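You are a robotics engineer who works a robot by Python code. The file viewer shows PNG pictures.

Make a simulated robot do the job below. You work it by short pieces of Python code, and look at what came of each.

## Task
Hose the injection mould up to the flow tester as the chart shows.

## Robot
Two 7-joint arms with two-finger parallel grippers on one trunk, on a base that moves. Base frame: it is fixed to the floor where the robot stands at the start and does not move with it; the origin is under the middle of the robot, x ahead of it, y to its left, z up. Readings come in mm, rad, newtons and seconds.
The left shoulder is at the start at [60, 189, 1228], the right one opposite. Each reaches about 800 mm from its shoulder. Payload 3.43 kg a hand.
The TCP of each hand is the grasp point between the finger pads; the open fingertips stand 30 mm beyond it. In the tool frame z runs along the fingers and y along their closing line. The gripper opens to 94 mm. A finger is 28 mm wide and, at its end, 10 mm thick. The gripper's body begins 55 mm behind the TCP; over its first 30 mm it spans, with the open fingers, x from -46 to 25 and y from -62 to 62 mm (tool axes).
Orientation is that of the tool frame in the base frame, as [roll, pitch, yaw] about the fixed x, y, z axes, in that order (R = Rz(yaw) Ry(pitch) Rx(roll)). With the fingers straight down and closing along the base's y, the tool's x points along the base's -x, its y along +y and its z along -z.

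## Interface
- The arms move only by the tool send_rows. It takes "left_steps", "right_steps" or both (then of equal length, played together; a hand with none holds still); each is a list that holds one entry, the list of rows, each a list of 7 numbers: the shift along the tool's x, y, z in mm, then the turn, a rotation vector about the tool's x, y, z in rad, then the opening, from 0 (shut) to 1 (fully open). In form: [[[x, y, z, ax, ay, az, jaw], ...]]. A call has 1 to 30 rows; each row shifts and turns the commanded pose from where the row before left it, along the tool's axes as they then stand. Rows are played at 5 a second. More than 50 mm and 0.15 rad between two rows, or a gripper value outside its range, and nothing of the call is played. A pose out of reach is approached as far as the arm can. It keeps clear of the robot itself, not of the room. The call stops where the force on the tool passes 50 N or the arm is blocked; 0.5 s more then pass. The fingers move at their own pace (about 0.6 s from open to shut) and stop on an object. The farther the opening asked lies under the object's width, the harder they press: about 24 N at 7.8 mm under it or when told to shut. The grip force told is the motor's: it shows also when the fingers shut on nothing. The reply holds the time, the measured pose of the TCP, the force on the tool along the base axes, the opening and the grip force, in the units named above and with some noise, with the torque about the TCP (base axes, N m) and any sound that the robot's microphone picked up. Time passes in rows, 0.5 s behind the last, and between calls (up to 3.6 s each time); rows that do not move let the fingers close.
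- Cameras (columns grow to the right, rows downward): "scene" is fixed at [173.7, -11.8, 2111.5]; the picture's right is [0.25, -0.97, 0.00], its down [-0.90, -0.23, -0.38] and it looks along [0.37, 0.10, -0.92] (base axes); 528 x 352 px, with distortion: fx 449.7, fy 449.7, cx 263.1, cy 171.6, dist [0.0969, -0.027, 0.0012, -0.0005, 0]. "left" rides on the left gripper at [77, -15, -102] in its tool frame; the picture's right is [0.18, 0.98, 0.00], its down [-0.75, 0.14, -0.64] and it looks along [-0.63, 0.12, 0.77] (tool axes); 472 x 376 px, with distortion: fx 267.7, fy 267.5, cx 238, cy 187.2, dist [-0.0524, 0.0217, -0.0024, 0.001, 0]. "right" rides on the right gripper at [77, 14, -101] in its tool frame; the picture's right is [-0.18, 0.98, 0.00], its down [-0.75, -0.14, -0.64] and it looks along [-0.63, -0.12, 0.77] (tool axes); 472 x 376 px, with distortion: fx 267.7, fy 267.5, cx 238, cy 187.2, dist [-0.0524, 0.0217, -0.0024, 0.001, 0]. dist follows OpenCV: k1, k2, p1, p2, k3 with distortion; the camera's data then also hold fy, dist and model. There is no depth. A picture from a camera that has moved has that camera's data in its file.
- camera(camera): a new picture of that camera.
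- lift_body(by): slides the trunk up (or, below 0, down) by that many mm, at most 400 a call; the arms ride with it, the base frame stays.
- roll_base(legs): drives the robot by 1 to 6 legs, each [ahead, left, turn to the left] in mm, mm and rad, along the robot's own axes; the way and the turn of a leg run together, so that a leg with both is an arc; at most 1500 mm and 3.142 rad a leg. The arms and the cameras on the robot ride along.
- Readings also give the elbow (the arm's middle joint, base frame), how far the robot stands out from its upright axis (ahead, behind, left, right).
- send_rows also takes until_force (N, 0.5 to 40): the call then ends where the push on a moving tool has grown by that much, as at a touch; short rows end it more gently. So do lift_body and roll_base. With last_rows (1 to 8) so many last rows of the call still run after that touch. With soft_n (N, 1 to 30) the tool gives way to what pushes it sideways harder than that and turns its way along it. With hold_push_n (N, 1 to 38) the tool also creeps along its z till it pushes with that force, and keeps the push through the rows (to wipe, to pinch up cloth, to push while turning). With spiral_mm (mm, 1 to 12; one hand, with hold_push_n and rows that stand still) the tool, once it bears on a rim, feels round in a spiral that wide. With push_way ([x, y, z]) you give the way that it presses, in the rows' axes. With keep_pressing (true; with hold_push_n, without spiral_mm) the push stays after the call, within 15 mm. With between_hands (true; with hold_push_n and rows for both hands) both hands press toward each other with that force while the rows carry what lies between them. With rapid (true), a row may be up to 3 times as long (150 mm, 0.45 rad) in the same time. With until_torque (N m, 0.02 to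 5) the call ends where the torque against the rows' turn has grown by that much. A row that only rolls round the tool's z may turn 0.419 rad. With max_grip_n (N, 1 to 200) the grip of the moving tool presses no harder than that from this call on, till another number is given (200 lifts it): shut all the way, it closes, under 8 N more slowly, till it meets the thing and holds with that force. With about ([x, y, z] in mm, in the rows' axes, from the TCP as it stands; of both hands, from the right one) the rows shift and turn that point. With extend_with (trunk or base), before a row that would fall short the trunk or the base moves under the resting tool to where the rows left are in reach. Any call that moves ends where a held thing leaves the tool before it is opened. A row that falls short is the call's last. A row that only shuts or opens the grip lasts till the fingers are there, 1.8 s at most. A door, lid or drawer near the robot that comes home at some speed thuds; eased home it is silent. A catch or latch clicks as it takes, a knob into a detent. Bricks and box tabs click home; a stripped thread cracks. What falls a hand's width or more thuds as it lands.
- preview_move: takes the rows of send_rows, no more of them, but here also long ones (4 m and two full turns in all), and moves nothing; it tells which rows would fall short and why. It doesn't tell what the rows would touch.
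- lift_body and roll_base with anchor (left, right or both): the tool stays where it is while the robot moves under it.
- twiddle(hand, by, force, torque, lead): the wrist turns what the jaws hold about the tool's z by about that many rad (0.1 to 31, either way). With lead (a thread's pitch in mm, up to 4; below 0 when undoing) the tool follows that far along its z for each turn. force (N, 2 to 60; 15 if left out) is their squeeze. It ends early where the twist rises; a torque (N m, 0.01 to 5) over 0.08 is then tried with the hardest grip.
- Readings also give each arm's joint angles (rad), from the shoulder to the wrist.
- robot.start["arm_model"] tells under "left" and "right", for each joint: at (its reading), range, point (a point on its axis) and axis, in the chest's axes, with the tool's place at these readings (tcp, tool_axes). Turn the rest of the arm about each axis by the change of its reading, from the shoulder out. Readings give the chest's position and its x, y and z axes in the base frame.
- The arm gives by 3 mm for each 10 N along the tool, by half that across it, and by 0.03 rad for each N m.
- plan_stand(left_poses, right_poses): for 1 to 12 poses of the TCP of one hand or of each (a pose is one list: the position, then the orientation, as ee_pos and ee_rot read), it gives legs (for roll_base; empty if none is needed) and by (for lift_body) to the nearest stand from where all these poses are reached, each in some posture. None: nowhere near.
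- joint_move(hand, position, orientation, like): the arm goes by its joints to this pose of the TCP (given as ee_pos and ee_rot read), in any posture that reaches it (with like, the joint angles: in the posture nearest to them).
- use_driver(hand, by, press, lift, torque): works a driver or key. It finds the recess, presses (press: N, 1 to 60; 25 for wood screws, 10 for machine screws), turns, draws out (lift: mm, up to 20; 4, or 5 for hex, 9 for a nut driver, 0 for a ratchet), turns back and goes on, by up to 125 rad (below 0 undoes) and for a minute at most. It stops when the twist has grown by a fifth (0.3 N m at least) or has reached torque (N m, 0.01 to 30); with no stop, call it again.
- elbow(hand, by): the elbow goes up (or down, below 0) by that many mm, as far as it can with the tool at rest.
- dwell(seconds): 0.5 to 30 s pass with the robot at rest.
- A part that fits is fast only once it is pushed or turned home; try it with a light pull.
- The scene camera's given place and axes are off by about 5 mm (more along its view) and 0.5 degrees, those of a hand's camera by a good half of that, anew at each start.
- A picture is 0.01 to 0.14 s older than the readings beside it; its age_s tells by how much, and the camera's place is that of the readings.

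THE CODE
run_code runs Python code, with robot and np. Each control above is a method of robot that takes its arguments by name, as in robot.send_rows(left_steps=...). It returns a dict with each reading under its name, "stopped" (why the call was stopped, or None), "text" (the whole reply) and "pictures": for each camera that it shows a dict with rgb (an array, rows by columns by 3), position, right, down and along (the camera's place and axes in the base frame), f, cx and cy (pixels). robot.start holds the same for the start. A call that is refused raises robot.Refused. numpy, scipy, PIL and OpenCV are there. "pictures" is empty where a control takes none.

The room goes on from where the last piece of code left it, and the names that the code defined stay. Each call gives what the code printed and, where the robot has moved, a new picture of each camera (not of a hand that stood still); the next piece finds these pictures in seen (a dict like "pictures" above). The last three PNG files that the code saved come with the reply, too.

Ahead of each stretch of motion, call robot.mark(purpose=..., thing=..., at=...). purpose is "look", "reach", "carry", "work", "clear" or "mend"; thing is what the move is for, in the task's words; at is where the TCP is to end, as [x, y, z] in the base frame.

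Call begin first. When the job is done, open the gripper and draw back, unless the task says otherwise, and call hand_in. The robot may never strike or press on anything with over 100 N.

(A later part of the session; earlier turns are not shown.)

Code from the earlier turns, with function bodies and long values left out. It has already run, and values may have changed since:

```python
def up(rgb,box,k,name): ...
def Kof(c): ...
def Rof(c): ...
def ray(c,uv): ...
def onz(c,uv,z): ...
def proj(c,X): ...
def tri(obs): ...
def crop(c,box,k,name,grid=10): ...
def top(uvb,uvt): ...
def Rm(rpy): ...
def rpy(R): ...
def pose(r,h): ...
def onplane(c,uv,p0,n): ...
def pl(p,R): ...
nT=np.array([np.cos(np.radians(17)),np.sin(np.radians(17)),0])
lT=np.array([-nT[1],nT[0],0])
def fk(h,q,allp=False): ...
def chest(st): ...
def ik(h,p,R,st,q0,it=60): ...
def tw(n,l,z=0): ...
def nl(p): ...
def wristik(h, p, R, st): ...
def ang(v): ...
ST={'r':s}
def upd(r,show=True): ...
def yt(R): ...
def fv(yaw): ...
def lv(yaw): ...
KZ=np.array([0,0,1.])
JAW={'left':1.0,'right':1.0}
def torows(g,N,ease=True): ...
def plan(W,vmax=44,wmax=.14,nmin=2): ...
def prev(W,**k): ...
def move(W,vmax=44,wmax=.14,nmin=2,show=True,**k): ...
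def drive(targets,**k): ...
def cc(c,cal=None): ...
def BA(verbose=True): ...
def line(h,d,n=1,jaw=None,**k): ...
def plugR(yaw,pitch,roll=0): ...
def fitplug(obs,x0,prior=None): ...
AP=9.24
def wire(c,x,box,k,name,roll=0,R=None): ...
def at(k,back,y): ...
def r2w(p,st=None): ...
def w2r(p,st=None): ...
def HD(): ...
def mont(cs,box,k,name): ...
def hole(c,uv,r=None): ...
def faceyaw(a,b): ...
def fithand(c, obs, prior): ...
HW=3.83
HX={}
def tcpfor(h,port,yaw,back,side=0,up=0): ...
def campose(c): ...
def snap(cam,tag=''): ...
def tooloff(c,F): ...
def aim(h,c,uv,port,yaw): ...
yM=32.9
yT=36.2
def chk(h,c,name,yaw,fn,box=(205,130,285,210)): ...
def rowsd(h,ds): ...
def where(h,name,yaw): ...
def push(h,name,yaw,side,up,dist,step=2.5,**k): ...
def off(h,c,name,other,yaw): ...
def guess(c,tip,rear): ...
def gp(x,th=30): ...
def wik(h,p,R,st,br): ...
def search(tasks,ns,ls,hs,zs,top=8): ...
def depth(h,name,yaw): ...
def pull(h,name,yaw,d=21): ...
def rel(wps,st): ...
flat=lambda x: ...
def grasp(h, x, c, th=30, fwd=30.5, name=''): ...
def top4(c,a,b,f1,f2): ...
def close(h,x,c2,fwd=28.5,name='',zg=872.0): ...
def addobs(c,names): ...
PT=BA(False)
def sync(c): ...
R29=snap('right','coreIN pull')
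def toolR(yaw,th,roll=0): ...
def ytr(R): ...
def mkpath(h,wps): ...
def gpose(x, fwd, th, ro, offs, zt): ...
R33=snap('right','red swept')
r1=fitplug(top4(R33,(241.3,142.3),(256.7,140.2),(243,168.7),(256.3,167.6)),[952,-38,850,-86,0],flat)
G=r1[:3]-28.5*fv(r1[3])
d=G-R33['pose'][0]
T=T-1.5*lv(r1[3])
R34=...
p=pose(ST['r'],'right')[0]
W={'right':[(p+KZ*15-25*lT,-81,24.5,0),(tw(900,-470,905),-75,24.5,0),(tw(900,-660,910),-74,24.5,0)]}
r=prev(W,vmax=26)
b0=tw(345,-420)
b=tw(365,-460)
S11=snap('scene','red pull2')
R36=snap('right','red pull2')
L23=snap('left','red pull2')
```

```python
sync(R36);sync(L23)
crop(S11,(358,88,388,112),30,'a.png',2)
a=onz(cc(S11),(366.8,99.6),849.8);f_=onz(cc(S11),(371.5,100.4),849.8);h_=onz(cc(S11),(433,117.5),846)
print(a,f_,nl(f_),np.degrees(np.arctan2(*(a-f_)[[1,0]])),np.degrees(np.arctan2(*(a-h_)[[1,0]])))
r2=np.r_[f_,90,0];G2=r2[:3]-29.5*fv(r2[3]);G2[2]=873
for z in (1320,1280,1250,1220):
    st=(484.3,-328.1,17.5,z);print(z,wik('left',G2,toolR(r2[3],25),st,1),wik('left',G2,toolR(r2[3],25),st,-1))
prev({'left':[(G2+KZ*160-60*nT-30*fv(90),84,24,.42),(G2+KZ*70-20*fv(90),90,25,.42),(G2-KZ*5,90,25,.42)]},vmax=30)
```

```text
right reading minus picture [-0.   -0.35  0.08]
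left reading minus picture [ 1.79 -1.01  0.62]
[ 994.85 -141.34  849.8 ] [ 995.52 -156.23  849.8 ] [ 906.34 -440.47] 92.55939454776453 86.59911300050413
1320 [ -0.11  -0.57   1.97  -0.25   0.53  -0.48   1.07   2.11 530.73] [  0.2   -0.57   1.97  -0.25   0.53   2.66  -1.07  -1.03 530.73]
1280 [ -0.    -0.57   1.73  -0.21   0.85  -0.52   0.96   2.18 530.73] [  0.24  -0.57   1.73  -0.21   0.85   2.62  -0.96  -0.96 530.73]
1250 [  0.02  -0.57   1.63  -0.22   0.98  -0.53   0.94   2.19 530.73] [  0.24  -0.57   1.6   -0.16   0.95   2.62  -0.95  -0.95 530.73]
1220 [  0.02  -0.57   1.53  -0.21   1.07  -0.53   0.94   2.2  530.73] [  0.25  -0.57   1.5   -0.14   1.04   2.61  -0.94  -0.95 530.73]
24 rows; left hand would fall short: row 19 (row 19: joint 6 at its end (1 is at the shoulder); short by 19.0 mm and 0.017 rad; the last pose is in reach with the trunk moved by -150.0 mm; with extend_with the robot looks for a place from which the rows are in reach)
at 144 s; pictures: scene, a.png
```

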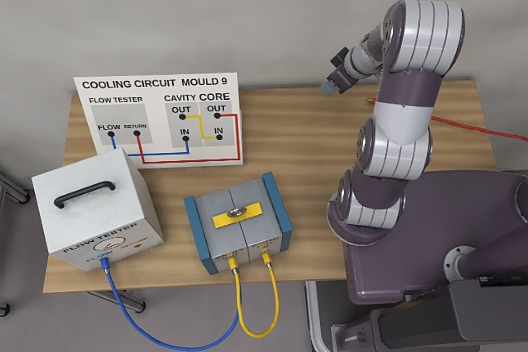

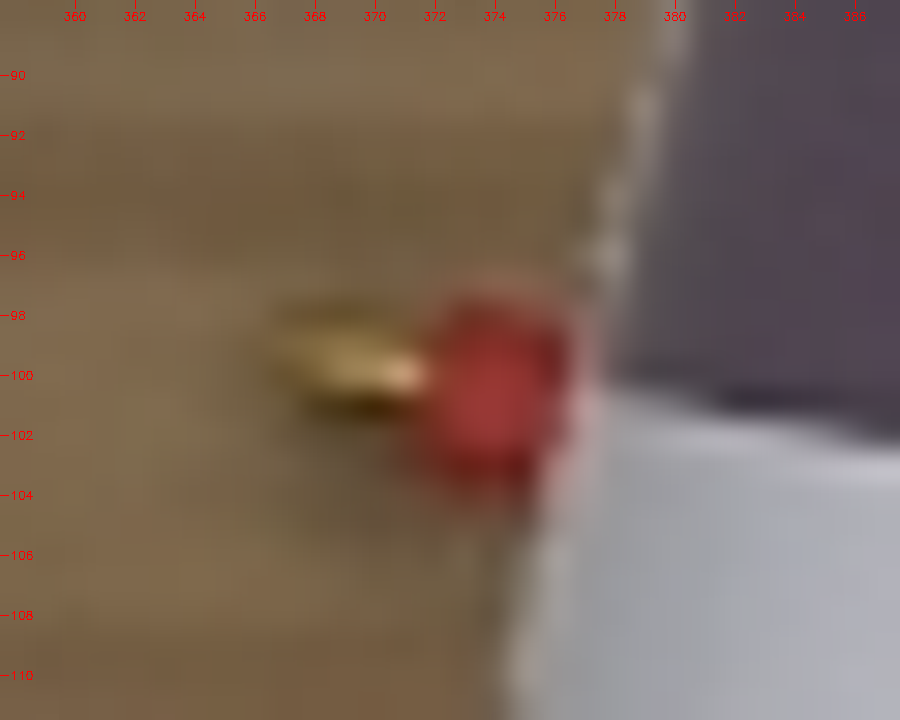

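```python
pR,RR=pose(ST['r'],'right')
for n,l,hh,z in [(350,-430,-25,1320),(360,-440,-20,1320),(365,-445,-15,1320),(360,-435,-22,1280),(365,-440,-18,1280)]:
    b=tw(n,l);st=(b[0],b[1],hh+17,z);leg=w2r(tw(399,-741),(b[0],b[1],np.radians(hh+17)))
    print(n,l,hh,z,'leg',leg[:2],'\n ',wik('left',G2,toolR(90,25),st,1),'\n ',wik('right',pR,RR,st,-1))
```

```text
350 -430 -25 1320 leg [ 175.84 -261.15] 
  [  0.24  -0.16   1.67  -0.18   1.18  -0.66   0.72   2.43 472.43] 
  [  0.39   0.4    1.6   -0.04   0.89   2.47  -0.71  -1.26 517.51]
360 -440 -20 1320 leg [ 139.6  -269.51] 
  [  0.23  -0.25   1.67  -0.16   1.15  -0.65   0.73   2.41 475.61] 
  [  0.51   0.51   1.46   0.07   1.05   2.35  -0.6   -1.13 490.75]
365 -445 -15 1320 leg [ 109.45 -277.11] 
  [  0.19  -0.33   1.73  -0.24   1.12  -0.62   0.77   2.37 485.82] 
  [  0.6    0.63   1.36   0.2    1.09   2.26  -0.54  -1.05 472.5 ]
360 -435 -22 1280 leg [ 150.79 -269.11] 
  [  0.25  -0.22   1.53  -0.17   1.32  -0.66   0.71   2.44 471.6 ] 
  [  0.47   0.47   1.36   0.07   1.11   2.39  -0.63  -1.18 499.41]
365 -440 -18 1280 leg [ 125.35 -275.76] 
  [  0.22  -0.29   1.56  -0.21   1.3   -0.64   0.74   2.42 478.35] 
  [  0.54   0.56   1.3    0.13   1.18   2.32  -0.57  -1.11 482.87]
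at 144 s; pictures: none, as the robot has not moved
```

```python
robot.mark(purpose='reach',thing='red hose, other plug',at=[float(x) for x in G2])
b=tw(358,-438)
r=drive([(b[0],b[1],-5)],anchor='right')
L24=snap('left','red stand2');sync(L24)
W={'left':[(G2+KZ*170-45*nT-25*fv(90),78,24,.42),(G2+KZ*75-22*fv(90)-5*nT,90,25,.42)]}
r2_=prev({'left':W['left']+[(G2-KZ*5,90,25,.42)]},vmax=32)
if not r['stopped'] and 'every row is in reach' in r2_['text']:
    move(W,vmax=32)
    L25=snap('left','red2 hover');crop(L25,(190,0,320,130),8,'a.png')
```

```text
legs [[-12.36, 15.44, -0.39]]
t 148.0 stopped None
  left [ 877.5 -158.6 1200.8] yaw 39.7 tilt 21.9 roll 0.1 F [0.0, 0.2, 0.1] T [-0.06, -0.03, -0.03] w 39.3 g 0.0 q [-0.18  0.16  0.24  2.23 -0.86  0.42  1.74]
  right [ 909.3 -852.3  911.8] yaw -108.9 tilt 24.4 roll 0.4 F [-0.2, -0.4, -0.3] T [0.01, 0.01, 0.0] w 17.5 g 24.3 q [ 0.47  1.58 -0.15  1.14  2.37 -0.61 -1.14]
  base [472.5, -313.4, -0.091] chest [471.0, -315.3, 1320.5]
   ['stops so far: 1']
left reading minus picture [-0.04 -1.54 -0.04]
16 rows; every row is in reach
t 151.6 stopped None
  left [ 989.4 -209.5  947.7] yaw 90.1 tilt 24.9 roll 0.0 F [-0.2, 0.5, -0.5] T [0.0, 0.01, 0.0] w 39.3 g 0.1 q [-0.26  1.22  0.26  1.16 -0.61  0.76  2.43]
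  right [ 909.1 -852.4  911.6] yaw -108.9 tilt 24.4 roll 0.4 F [0.0, 0.2, 0.0] T [0.03, 0.01, 0.02] w 17.5 g 24.1 q [ 0.47  1.57 -0.15  1.14  2.36 -0.61 -1.14]
  base [472.5, -313.4, -0.091] chest [472.5, -313.6, 1321.0]
   ["left joints allow a turn about the tool's z of: [5.411, -0.524]", 'stops so far: 1']
at 152 s; pictures: scene, left, a.png
```

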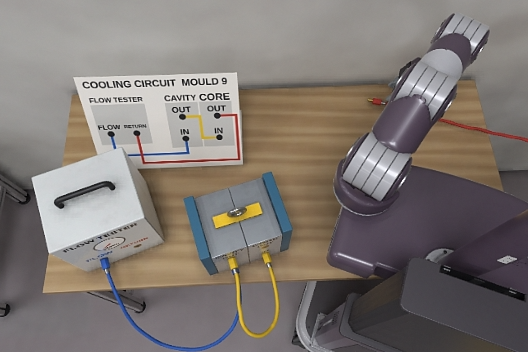

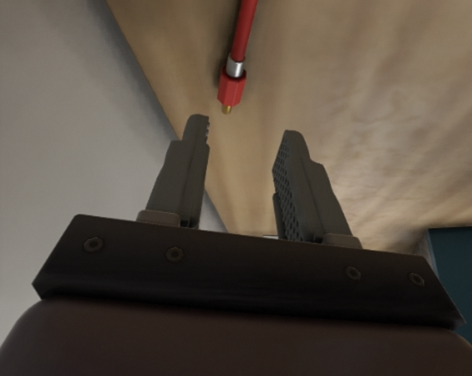

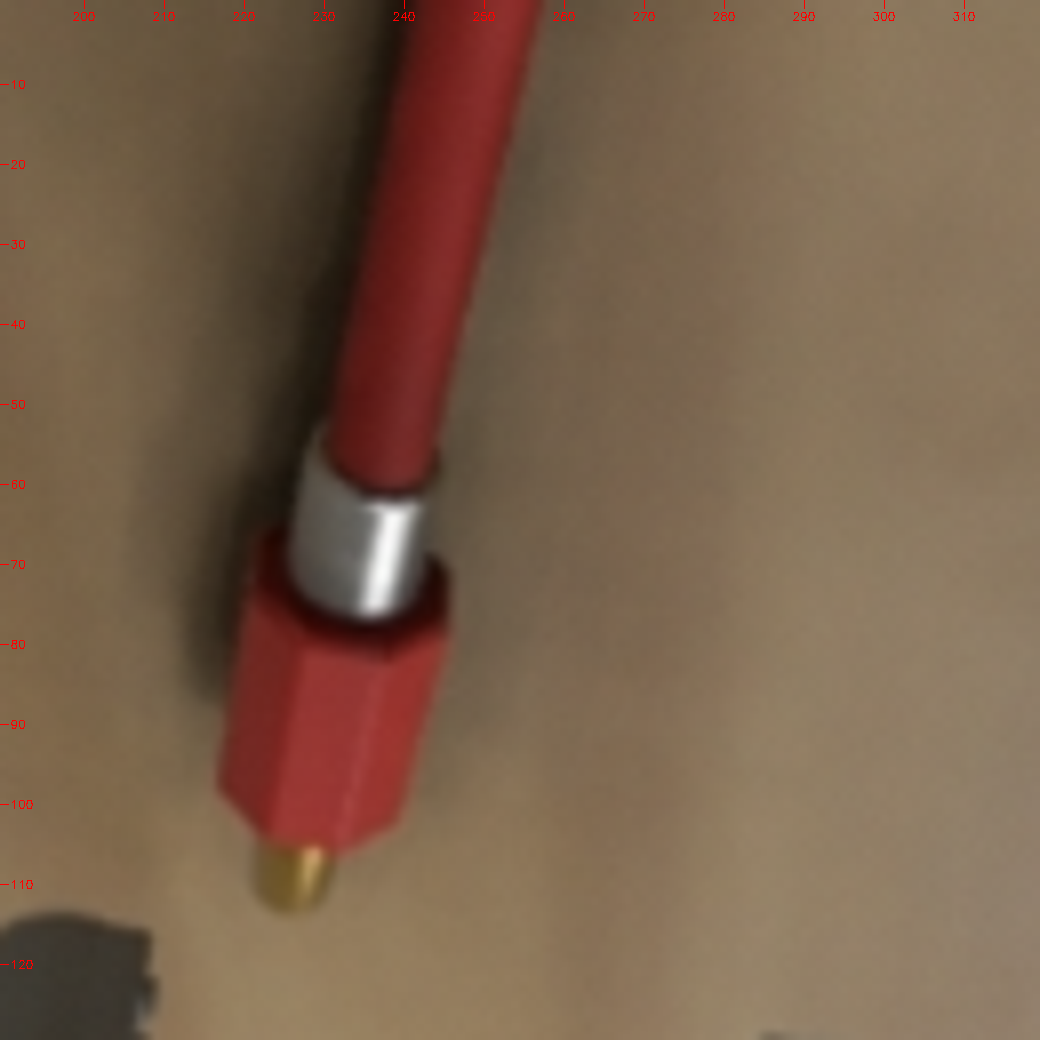

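```python
r2=fitplug(top4(L25,(227.7,80),(237.5,82.2),(222.7,104.3),(232,106.4))+[(L25,(-38,0,6),(238.3,61.8))],[996,-156,850,90,0],flat);print(nl(r2[:3]))
G2=r2[:3]-29.5*fv(r2[3]);G2[2]=874.5
e=pose(ST['r'],'left')[0]-L25['pose'][0];print(e);e[2]=0
r=prev({'left':[(G2+KZ*30,r2[3],25,.42),(G2-KZ*6+3*fv(r2[3]),r2[3],25,.42)]},vmax=15)
if 'every row is in reach' in r['text']:
    move({'left':[(G2+e+KZ*32-5*fv(r2[3]),r2[3],25,.42),(G2+e+KZ*9,r2[3],25,.42)]},vmax=22)
    L26=snap('left','red2 low');wire(L26,r2,(200,80,290,190),9,'a.png');print(L26['pose'][0],G2)
```

```text
plug [ 999.77 -163.33  849.82   87.66   -0.2 ] sd [0.26 0.61 0.49 0.6  0.58] res [ 0.6 -1.8  2.6 -1.5 -0.9  0.7 -0.2  0.4 -2.1  2.3  0.  -0.3]
[ 908.33 -448.5 ]
[-0.63  1.68  2.89]
8 rows; every row is in reach
t 153.0 stopped None
  left [ 998.6 -192.5  882.6] yaw 87.6 tilt 25.1 roll -0.0 F [0.0, 0.5, 0.6] T [0.0, 0.0, -0.01] w 39.3 g 0.0 q [-0.23  1.44  0.24  0.97 -0.66  0.73  2.4 ]
  right [ 909.  -852.5  911.6] yaw -108.9 tilt 24.4 roll 0.4 F [-0.3, 1.0, -0.6] T [0.01, 0.0, 0.02] w 17.5 g 24.2 q [ 0.47  1.57 -0.15  1.14  2.36 -0.61 -1.14]
  base [472.5, -313.4, -0.091] chest [472.5, -313.6, 1321.1]
   ["left joints allow a turn about the tool's z of: [5.411, -0.698]", 'stops so far: 1']
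[ 998.45 -190.3   881.58] [ 998.56 -192.81  874.5 ]
at 153 s; pictures: scene, left, a.png
```

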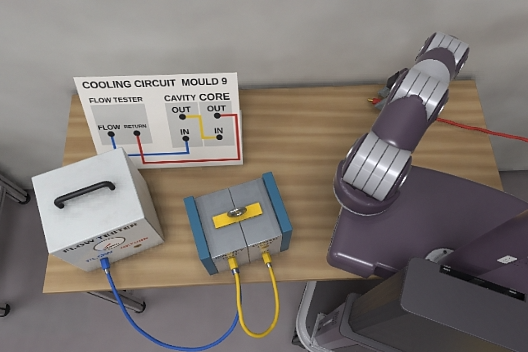

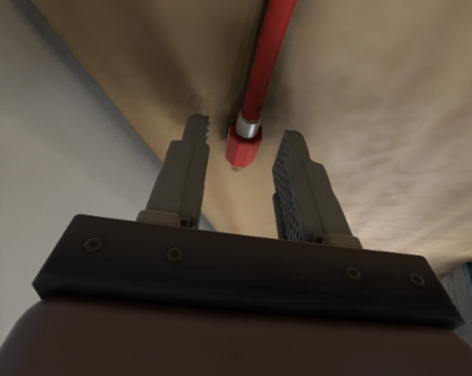

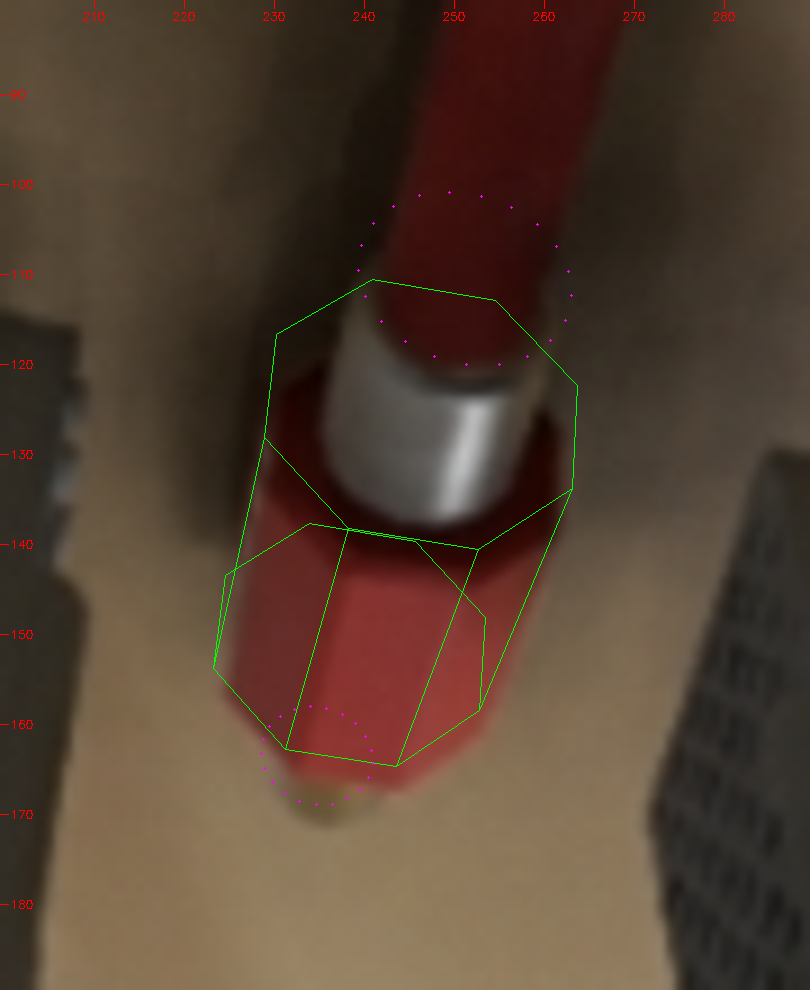

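```python
r2=fitplug(top4(L26,(238.5,142.7),(252.3,145),(232.7,165.8),(244.3,167.6)),r2,flat)
L27=close('left',r2,L26,fwd=28.8,name='red2',zg=872.3)
```

```text
plug [ 998.64 -159.37  849.63   88.82   -0.39] sd [0.23 0.9  0.48 0.63 0.54] res [-0.3 -0.1  0.4 -0.5 -0.7  0.5  0.5  0.3 -0.3 -0.6]
last step [-0.41  2.14 -9.79]
None [999.4, -188.8, 872.2] [0.1, -0.2, -0.2]
t 155.2 stopped None
  left [ 999.1 -188.3  872.4] yaw 87.6 tilt 25.2 roll -0.0 F [0.3, 0.0, 0.8] T [0.03, 0.01, -0.04] w 17.4 g 23.8 q [-0.22  1.47  0.23  0.95 -0.66  0.73  2.39]
  right [ 909.  -852.5  911.6] yaw -108.9 tilt 24.4 roll 0.4 F [0.3, 0.1, 0.2] T [0.01, -0.01, -0.01] w 17.5 g 24.0 q [ 0.47  1.57 -0.15  1.14  2.36 -0.61 -1.14]
  base [472.5, -313.4, -0.091] chest [472.5, -313.6, 1321.1]
   ["left joints allow a turn about the tool's z of: [5.411, -0.698]", 'stops so far: 1']
at 155 s; pictures: scene, left, b.png
```

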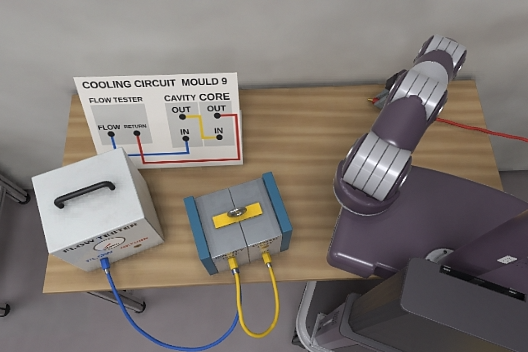

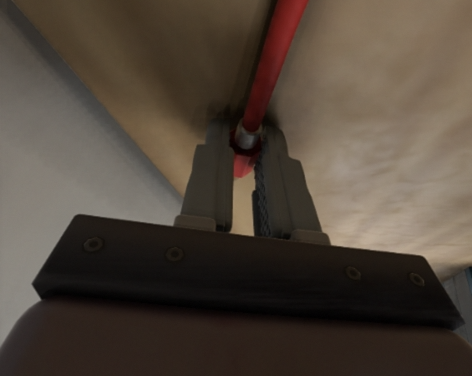

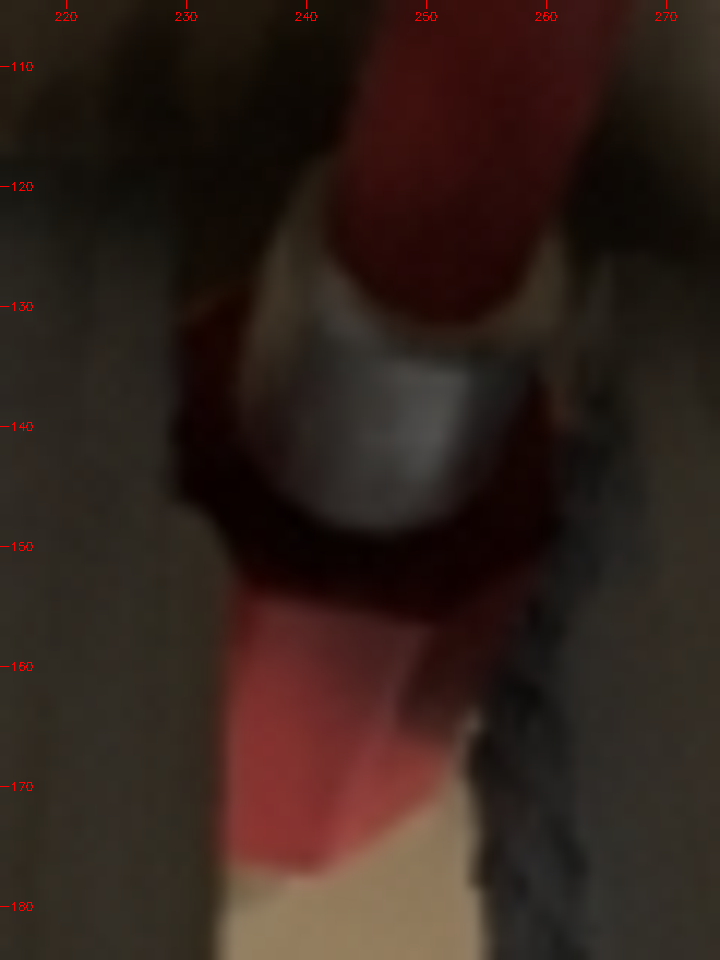

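```python
HX['left'],fr=fithand(L27,[((-26,-HW,AP),(236,153.8)),((-26,HW,AP),(250.3,156.4)),((0,HW,AP),(241.2,177.6))],lambda x:[(x[0]-29.2)/1,(x[1]+23.3)/.8,(x[2]-25.2)/1.])
hd=HD();pL=pose(ST['r'],'left')[0];pR=pose(ST['r'],'right')[0];print(w2r(pL),w2r(pR),hd)
stC=(-62,-88,np.radians(25))
Wc={'left':[(pL+[-8,-10,50],84,25,0),(r2w((460,160,1050)),hd+50,22,0),(r2w((420,175,1140)),hd+8,22,0)],
    'right':[(pR+[-3,45,40],-100,24,0),(r2w((440,-320,1060)),hd-50,22,0),(r2w((420,-165,1140)),hd+4,22,0)]}
gl,gr=mkpath('left',Wc['left']),mkpath('right',Wc['right'])
print([int(np.linalg.norm(gl(t)[0]-gr(t)[0])) for t in np.linspace(0,1,15)])
prev(Wc,vmax=32,wmax=.12)
tL,tR=HX['left'][2],HX['right'][2]
Wi={'left':[(tcpfor('left',PT['RET'],yT,65,-8),yT,tL,0),(tcpfor('left',PT['RET'],yT,-15,0),yT,tL,0)],'right':[(tcpfor('right',PT['coreOUT'],yM,65,8),yM,tR,0),(tcpfor('right',PT['coreOUT'],yM,-15,0),yM,tR,0)]}
prev({h:Wc[h]+rel(Wi[h],stC) for h in Wc})
print([w2r(Wi[h][0][0],stC) for h in Wi])
```

```text
in hand [ 29.53 -23.43  25.91  -0.55  -0.43] sd [0.76 0.5  0.58 0.24 0.55] res [-0.4  0.1  0.4 -0.5  0.2  0.5  0.3 -0.2  0.7 -0.8 -0.3]
[513.05 172.44 872.4 ] [ 483.68 -497.2   911.6 ] -5.213915935690491
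[671, 627, 597, 571, 548, 526, 504, 482, 459, 437, 417, 396, 377, 358, 340]
20 rows; every row is in reach
31 rows; every row is in reach
[array([493.7 , 225.28, 923.08]), array([410.28, -85.54, 988.41])]
at 155 s; pictures: scene
```

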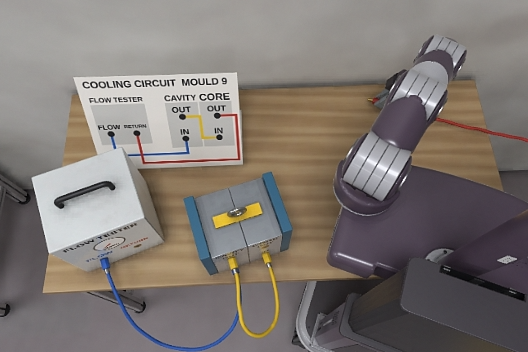

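```python
robot.mark(purpose='carry',thing='red hose',at=[float(x) for x in Wi['left'][0][0]])
r=move(Wc,vmax=32,wmax=.12)
if not r['stopped']:
    b0=tw(120,-450);b1=tw(-70,-360)
    r=drive([(b0[0],b0[1],8),(b1[0],b1[1],18),(stC[0],stC[1],25)])
L28=snap('left','red front');R37=snap('right','red front');S12=snap('scene','red front')
mont([L27,L28,R34,R37],(215,105,275,185),6,'a.png')
```

```text
t 160.4 stopped None
  left [ 906.6 -176.  1138.7] yaw 2.7 tilt 21.9 roll -0.4 F [0.0, -0.2, -0.6] T [-0.04, -0.02, 0.01] w 17.2 g 23.6 q [-0.08  0.13  0.63  2.   -1.7   0.08  1.91]
  right [ 873.4 -513.6 1140.6] yaw -1.2 tilt 22.0 roll 0.0 F [1.2, -0.6, -0.1] T [-0.02, -0.02, 0.01] w 17.2 g 24.2 q [-0.07  0.08  0.7   1.97  0.46  0.   -0.47]
  base [472.5, -313.4, -0.091] chest [470.1, -313.0, 1322.1]
   ["left joints allow a turn about the tool's z of: [5.76, -2.443]", "right joints allow a turn about the tool's z of: [5.76, -5.76]", 'stops so far: 1']
legs [[-228.61, -76.5, 0.23], [-196.06, 76.62, 0.17], [8.1, 294.43, 0.12]]
t 165.2 stopped None
  left [ 242.   244.8 1141.5] yaw 33.0 tilt 22.1 roll -0.3 F [-0.4, 0.9, -0.8] T [-0.04, 0.0, 0.01] w 17.5 g 24.3 q [-0.08  0.14  0.63  2.01 -1.7   0.08  1.91]
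  right [ 383.6  -63.3 1141.3] yaw 29.0 tilt 22.1 roll 0.2 F [0.0, 0.3, -0.3] T [0.05, -0.03, -0.02] w 17.2 g 24.2 q [-0.06  0.08  0.71  1.96  0.46  0.   -0.47]
  base [-66.5, -92.5, 0.437] chest [-67.6, -90.0, 1322.6]
   ['stops so far: 1']
at 165 s; pictures: scene, right, left, a.png
```

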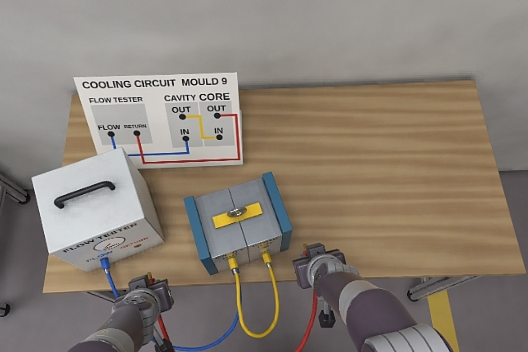

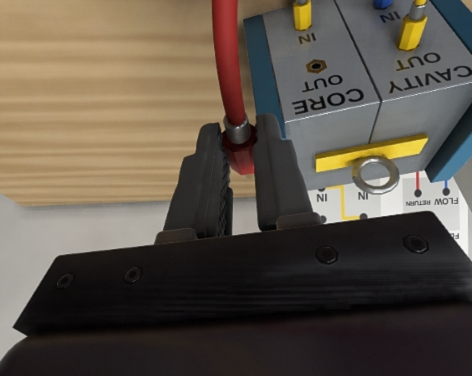

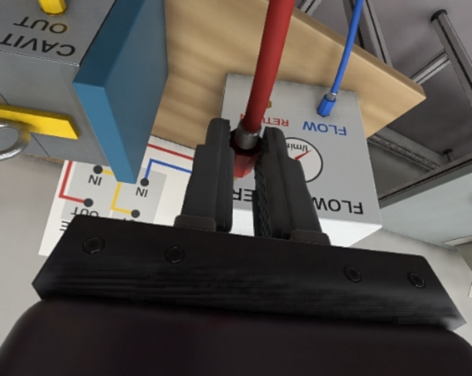

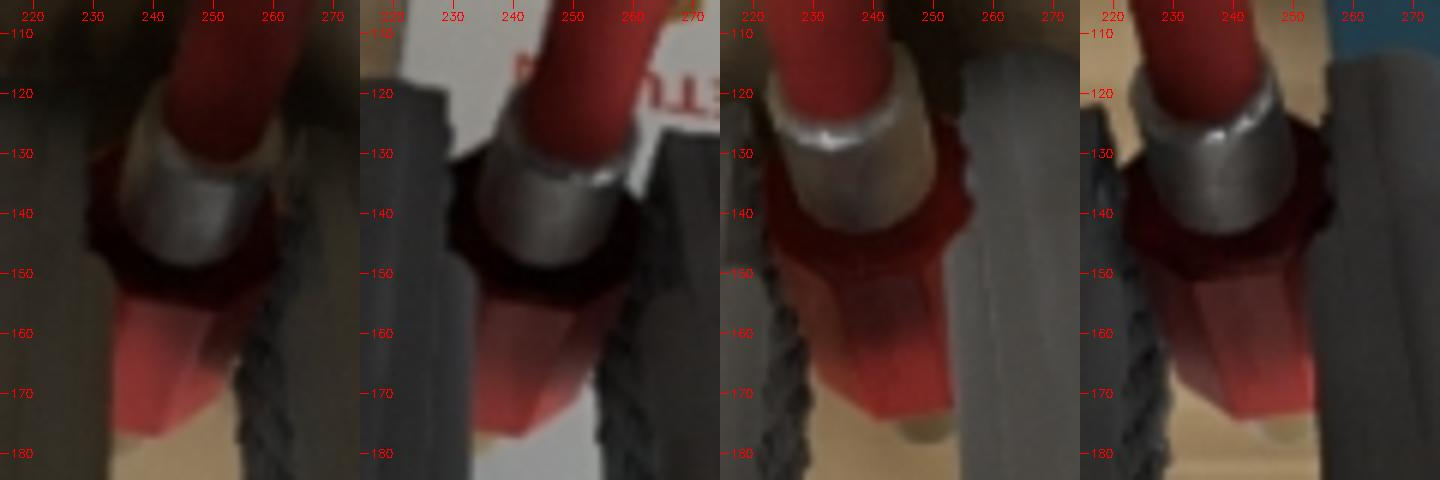

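```python
sync(L28);sync(R37)
Wi={'left':[(tcpfor('left',PT['RET'],yT,80,-30,100),yT-1,tL-1,0),(tcpfor('left',PT['RET'],yT,48,-2,8),yT,tL,0),(tcpfor('left',PT['RET'],yT,26,0),yT+.3,tL,0)],
    'right':[(tcpfor('right',PT['coreOUT'],yM,65,-25,65),yM-1,tR-1,0),(tcpfor('right',PT['coreOUT'],yM,44,-1,5),yM+.4,tR,0),(tcpfor('right',PT['coreOUT'],yM,26,0),yM+.5,tR,0)]}
r=prev({'left':Wi['left']+[(tcpfor('left',PT['RET'],yT,-18,0),yT+.3,tL,0)],'right':Wi['right']+[(tcpfor('right',PT['coreOUT'],yM,-18,0),yM+.5,tR,0)]},vmax=28)
if 'every row is in reach' in r['text']:
    robot.mark(purpose='carry',thing='red hose to CORE OUT and RETURN',at=[float(x) for x in Wi['right'][-1][0]])
    move(Wi,vmax=28)
    R38=snap('right','near coreOUT');chk('right',R38,'coreOUT',yM,'a.png')
    L29=snap('left','near RET');chk('left',L29,'RET',yT,'b.png')
```

```text
left reading minus picture [-0.48 -1.52  2.39]
right reading minus picture [ 0.78 -1.38  1.28]
14 rows; every row is in reach
t 169.8 stopped None
  left [314.5 355.1 923.5] yaw 36.5 tilt 25.6 roll -0.3 F [0.3, -0.3, 0.3] T [0.01, -0.02, 0.02] w 17.3 g 23.9 q [ 0.09  0.78  1.22  0.71 -1.8   0.04  1.9 ]
  right [384.2  23.7 988.2] yaw 33.2 tilt 25.5 roll -0.2 F [0.3, 0.7, -0.7] T [0.02, -0.02, 0.0] w 17.2 g 23.3 q [-0.27  0.34  1.32  1.18  0.4  -0.16 -0.28]
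  base [-66.5, -92.5, 0.437] chest [-66.1, -88.4, 1321.7]
   ["left joints allow a turn about the tool's z of: [5.934, -2.618]", "right joints allow a turn about the tool's z of: [4.887, -2.967]", 'stops so far: 1']
right port [428.27  51.37 965.25] tip [419.88  47.54 964.38] to go: fwd 9.1 left -1.3 up 0.9 plug yaw 32.6 pitch -0.2
left port [362.12 386.66 899.66] tip [351.85 383.22 898.54] to go: fwd 10.3 left -3.3 up 1.1 plug yaw 35.9 pitch -0.3
at 170 s; pictures: scene, right, left, a.png, b.png
```

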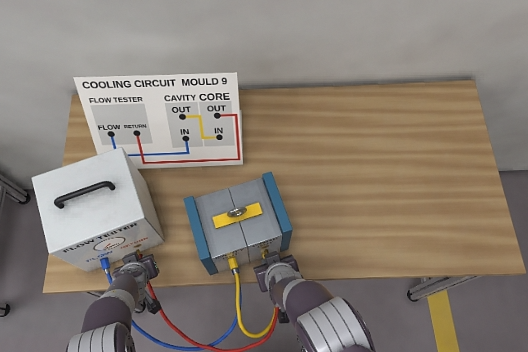

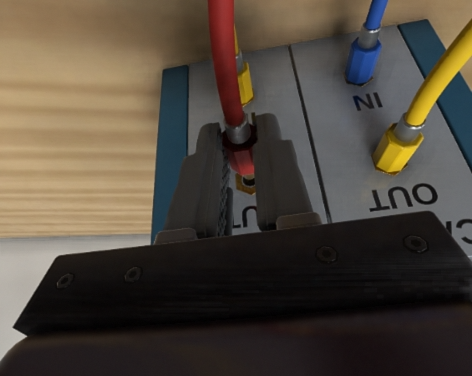

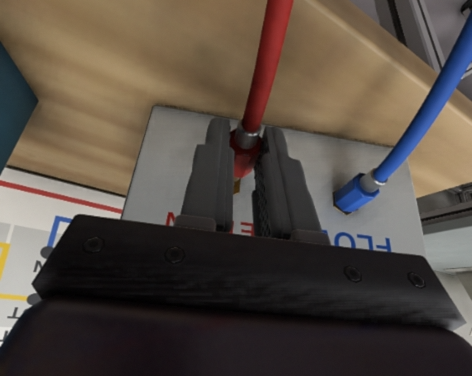

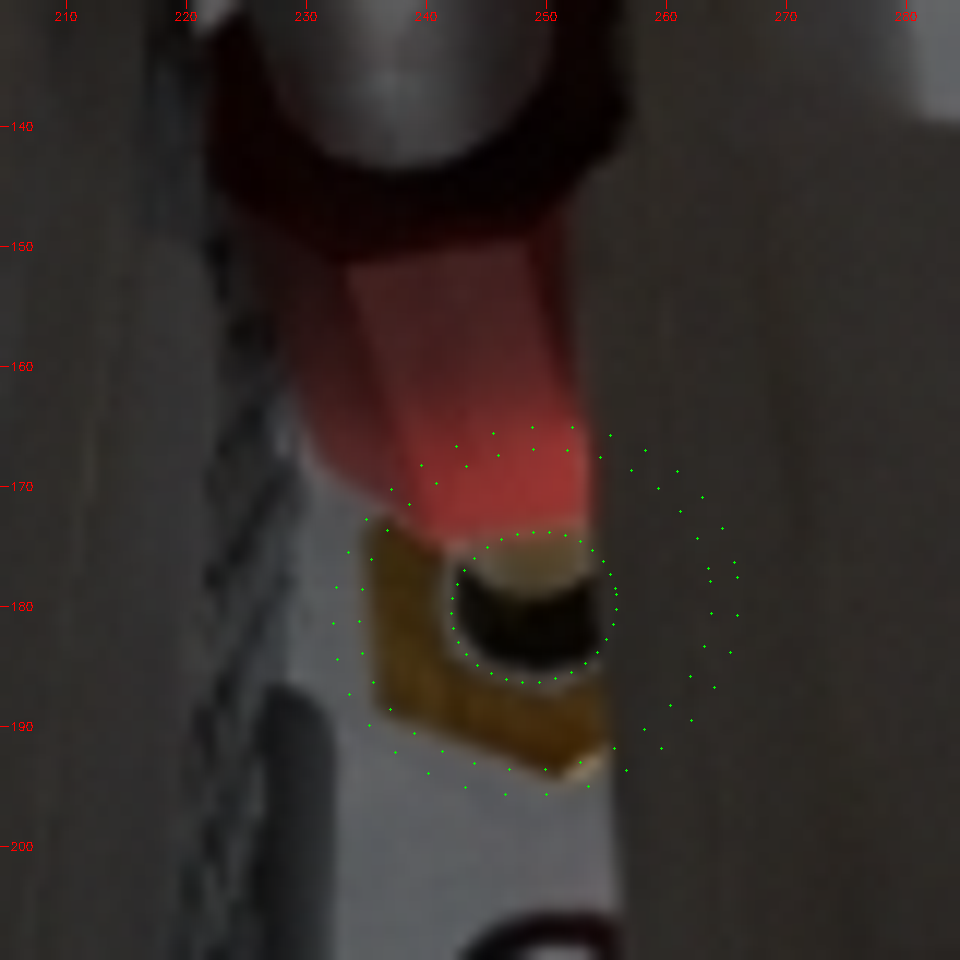

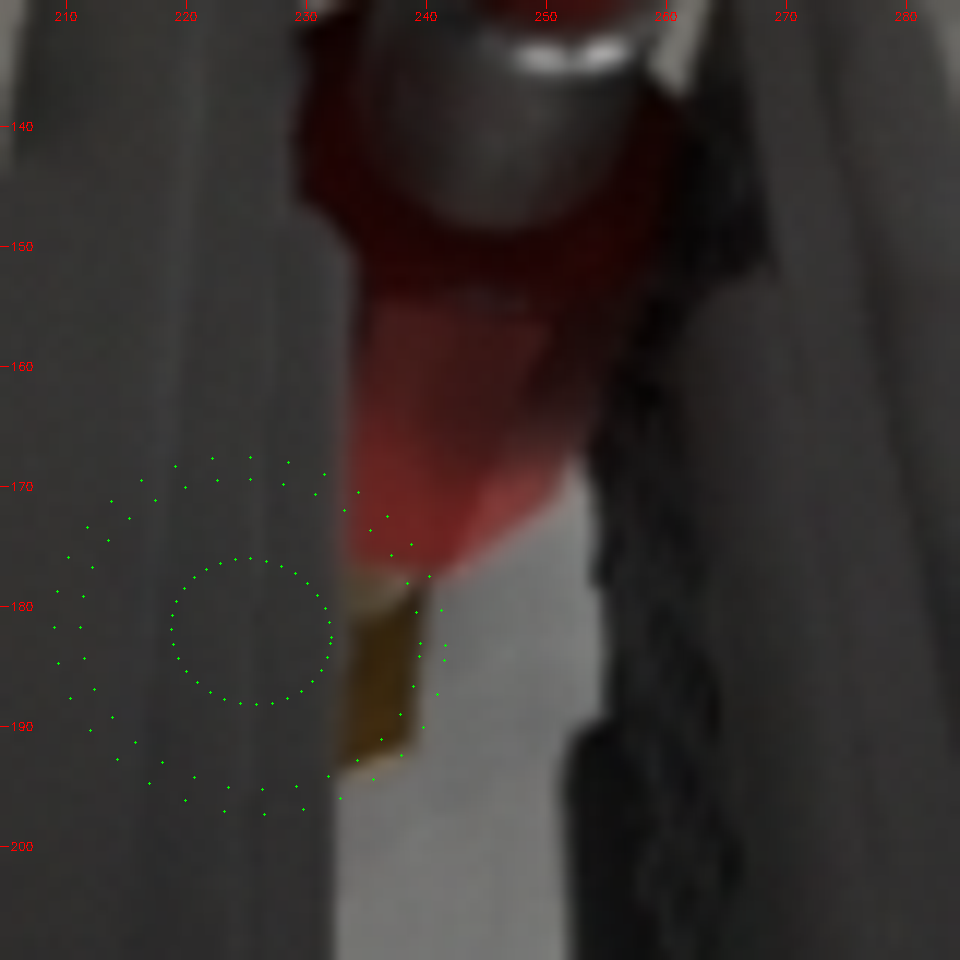

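```python
robot.mark(purpose='work',thing='red hose into CORE OUT',at=[float(x) for x in tcpfor('right',PT['coreOUT'],yM,0)])
r=push('right','coreOUT',yM,-1.6,0,19.5,until_force=9)
if depth('right','coreOUT',yM)>-12.5 and (not r['stopped'] or 'force' in r['stopped']):
    r=push('right','coreOUT',yM,0,0,23,step=2.,until_force=27)
R39=snap('right','coreOUT 1');chk('right',R39,'coreOUT',yM,'a.png',(200,105,290,195))
```

```text
t 172.2 stopped stopped in row 8 (right hand): the force on the tool changed by as much as was asked; the commanded pose now lies on the row's line, as far along as the tool got
  left [314.3 355.1 923.5] yaw 36.5 tilt 25.6 roll -0.3 F [-0.5, 0.2, 0.1] T [-0.03, -0.02, -0.03] w 17.3 g 24.4 q [ 0.09  0.78  1.22  0.71 -1.8   0.04  1.9 ]
  right [398.4  32.2 988.5] yaw 33.4 tilt 24.9 roll -0.2 F [-0.6, -0.3, 0.6] T [0.04, 0.02, 0.06] w 17.5 g 23.8 q [-0.26  0.42  1.23  1.18  0.44 -0.12 -0.33]
  base [-66.4, -92.5, 0.437] chest [-66.2, -88.3, 1321.7]
   ["right joints allow a turn about the tool's z of: [5.585, -2.967]", 'stops so far: 1', "stopped in row 8 (right hand): the force on the tool changed by as much as was asked; the commanded pose now lies on the row's line, as far along as the tool got"]
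  coreOUT face rel port: fwd -8.0 left 0.1 up -0.2 | force fwd -0.7 left 0.1 up 0.6
t 175.0 stopped None
  left [311.1 354.  924.5] yaw 36.5 tilt 25.9 roll -0.4 F [-0.5, -0.4, -0.6] T [-0.01, -0.02, 0.0] w 17.3 g 24.3 q [ 0.09  0.78  1.21  0.71 -1.8   0.04  1.9 ]
  right [404.5  35.6 989.4] yaw 33.6 tilt 23.7 roll -0.1 F [-22.9, -12.2, 3.9] T [-0.23, 0.56, 0.01] w 17.6 g 23.6 q [-0.26  0.52  1.08  1.22  0.5  -0.1  -0.4 ]
  base [-66.5, -92.6, 0.437] chest [-72.0, -90.5, 1322.8]
   ["right joints allow a turn about the tool's z of: [5.76, -2.793]", 'heard: snap', 'stops so far: 1']
  coreOUT face rel port: fwd -1.6 left -0.2 up 0.1 | force fwd -25.9 left 2.2 up 3.9
right port [428.27  51.37 965.25] tip [439.2   59.57 963.94] to go: fwd -13.6 left -0.9 up 1.3 plug yaw 32.8 pitch -2.0
at 175 s; pictures: scene, right, left, a.png
```

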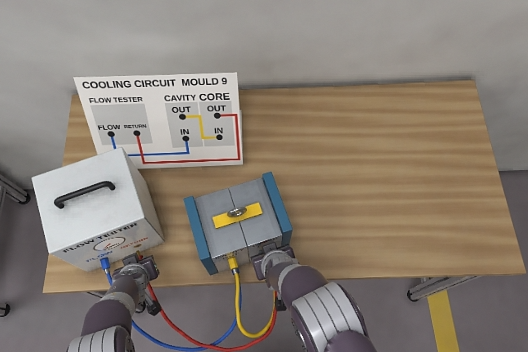

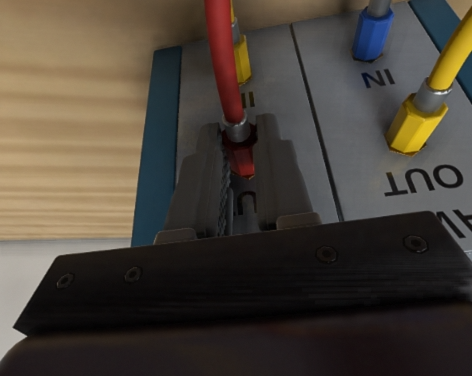

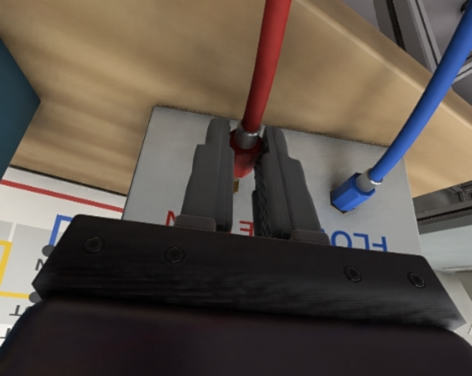

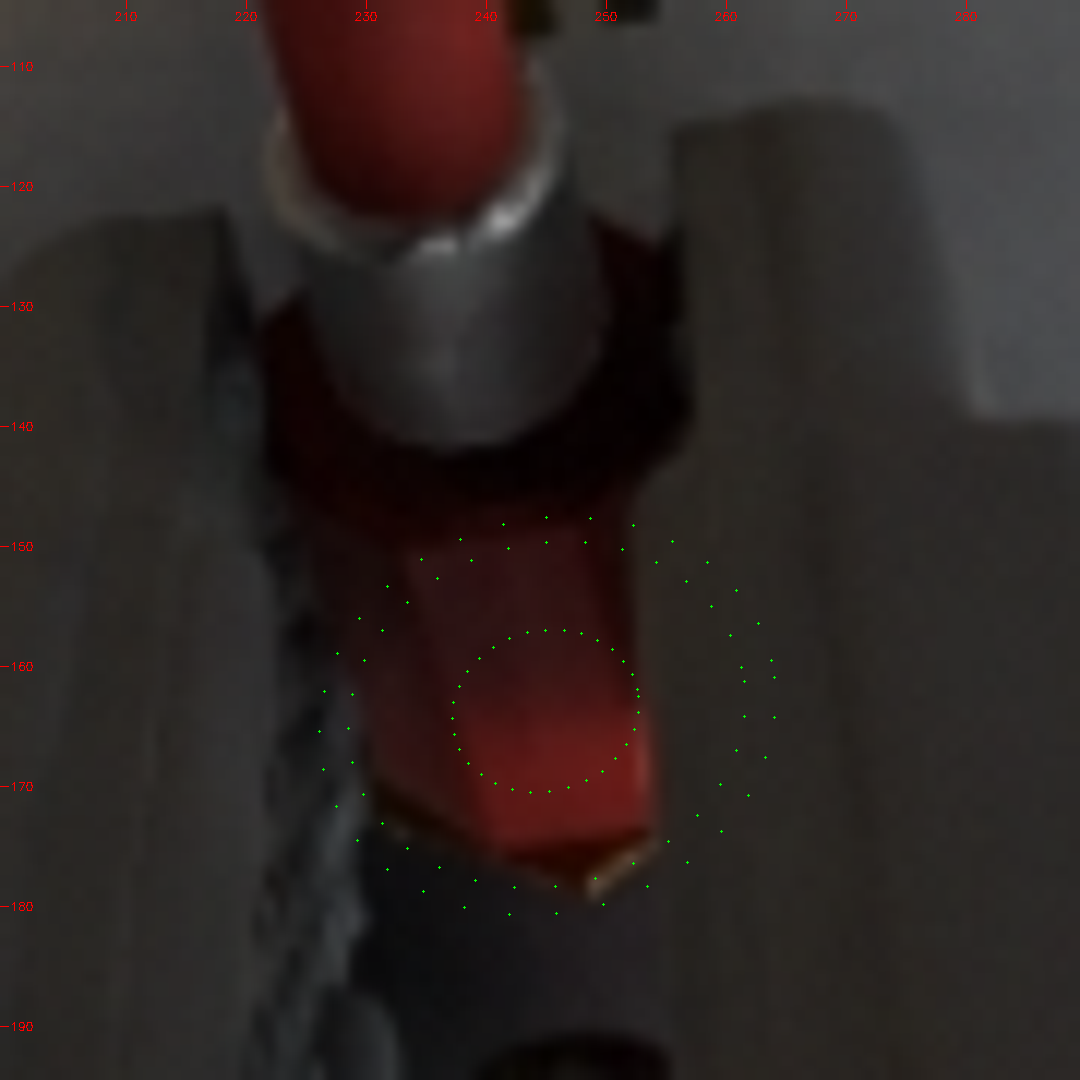

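```python
robot.mark(purpose='work',thing='red hose at CORE OUT, light pull',at=[float(x) for x in pose(ST['r'],'right')[0]])
r=pull('right','coreOUT',yM,22)
R40=snap('right','coreOUT pull');mont([R39,R40,R29],(205,105,285,195),6,'a.png')
```

```text
t 176.3 stopped None
  left [315.2 356.8 922.4] yaw 36.5 tilt 25.5 roll -0.4 F [-0.5, -1.0, -0.4] T [0.03, -0.03, -0.02] w 17.3 g 23.7 q [ 0.09  0.77  1.23  0.7  -1.8   0.04  1.9 ]
  right [404.3  35.5 988.3] yaw 33.3 tilt 25.7 roll -0.4 F [7.3, 5.8, -3.3] T [-0.01, -0.04, -0.05] w 17.4 g 24.0 q [-0.26  0.43  1.22  1.17  0.44 -0.14 -0.33]
  base [-66.2, -92.4, 0.437] chest [-64.4, -87.5, 1322.6]
   ["right joints allow a turn about the tool's z of: [5.585, -2.967]", 'stops so far: 1']
  coreOUT face rel port: fwd -1.0 left -0.4 up -0.0 | force fwd 9.3 left 0.9 up -3.3
at 176 s; pictures: scene, left, a.png
```

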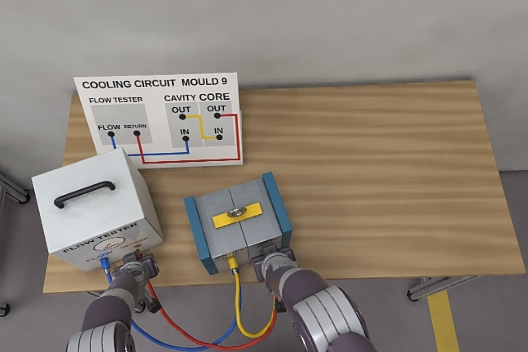

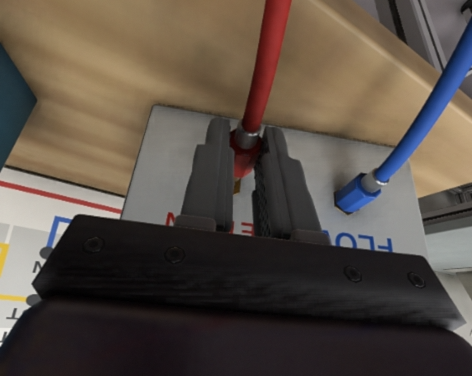

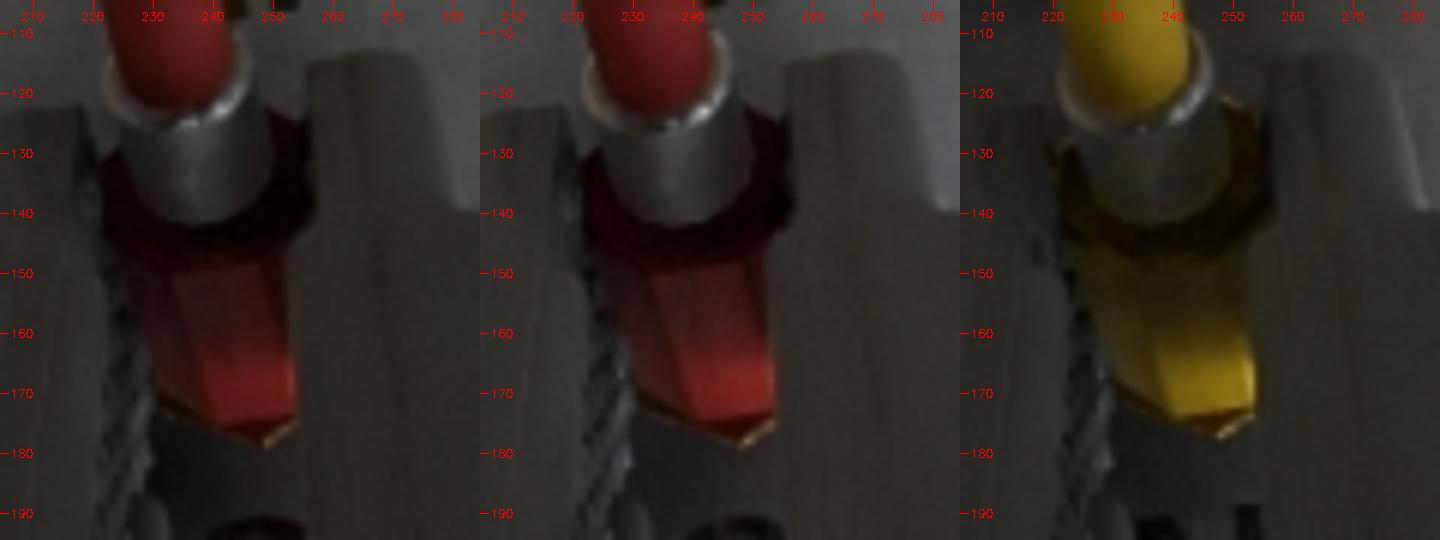

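```python
hd=HD()
robot.mark(purpose='clear',thing='red hose at CORE OUT',at=[float(x) for x in r2w((390,-170,1150))])
JAW['right']=.5
r=upd(robot.send_rows(right_steps=[rowsd('right',[2*fv(yM),np.zeros(3)])]),False)
pR=pose(ST['r'],'right')[0];print(ST['r']['right_grip_width'],ST['r']['right_ft_force'])
move({'right':[(pR-18*fv(yM)+KZ*45,yM,25,.55),(r2w((390,-170,1150)),hd+8,22,1.0)]})
L30=snap('left','near RET 2');d=chk('left',L30,'RET',yT,'a.png')
```

```text
47.2 [-0.4, 0.6, -0.6]
t 179.1 stopped None
  left [315.3 355.1 923.4] yaw 36.5 tilt 25.6 roll -0.4 F [0.6, -1.1, -0.3] T [0.0, -0.01, 0.0] w 17.3 g 24.4 q [ 0.09  0.79  1.21  0.7  -1.8   0.04  1.9 ]
  right [ 358.1  -81.9 1150.5] yaw 33.2 tilt 22.0 roll 0.4 F [-0.1, -0.1, 0.0] T [-0.01, 0.04, 0.0] w 93.4 g 0.1 q [-0.02 -0.26  1.05  1.87  0.5   0.11 -0.61]
  base [-66.5, -92.5, 0.437] chest [-67.3, -88.5, 1326.2]
   ["right joints allow a turn about the tool's z of: [5.934, -2.618]", 'stops so far: 1']
left port [362.12 386.66 899.66] tip [350.21 382.49 898.79] to go: fwd 12.1 left -3.7 up 0.9 plug yaw 36.0 pitch -0.2
at 179 s; pictures: scene, right, a.png
```

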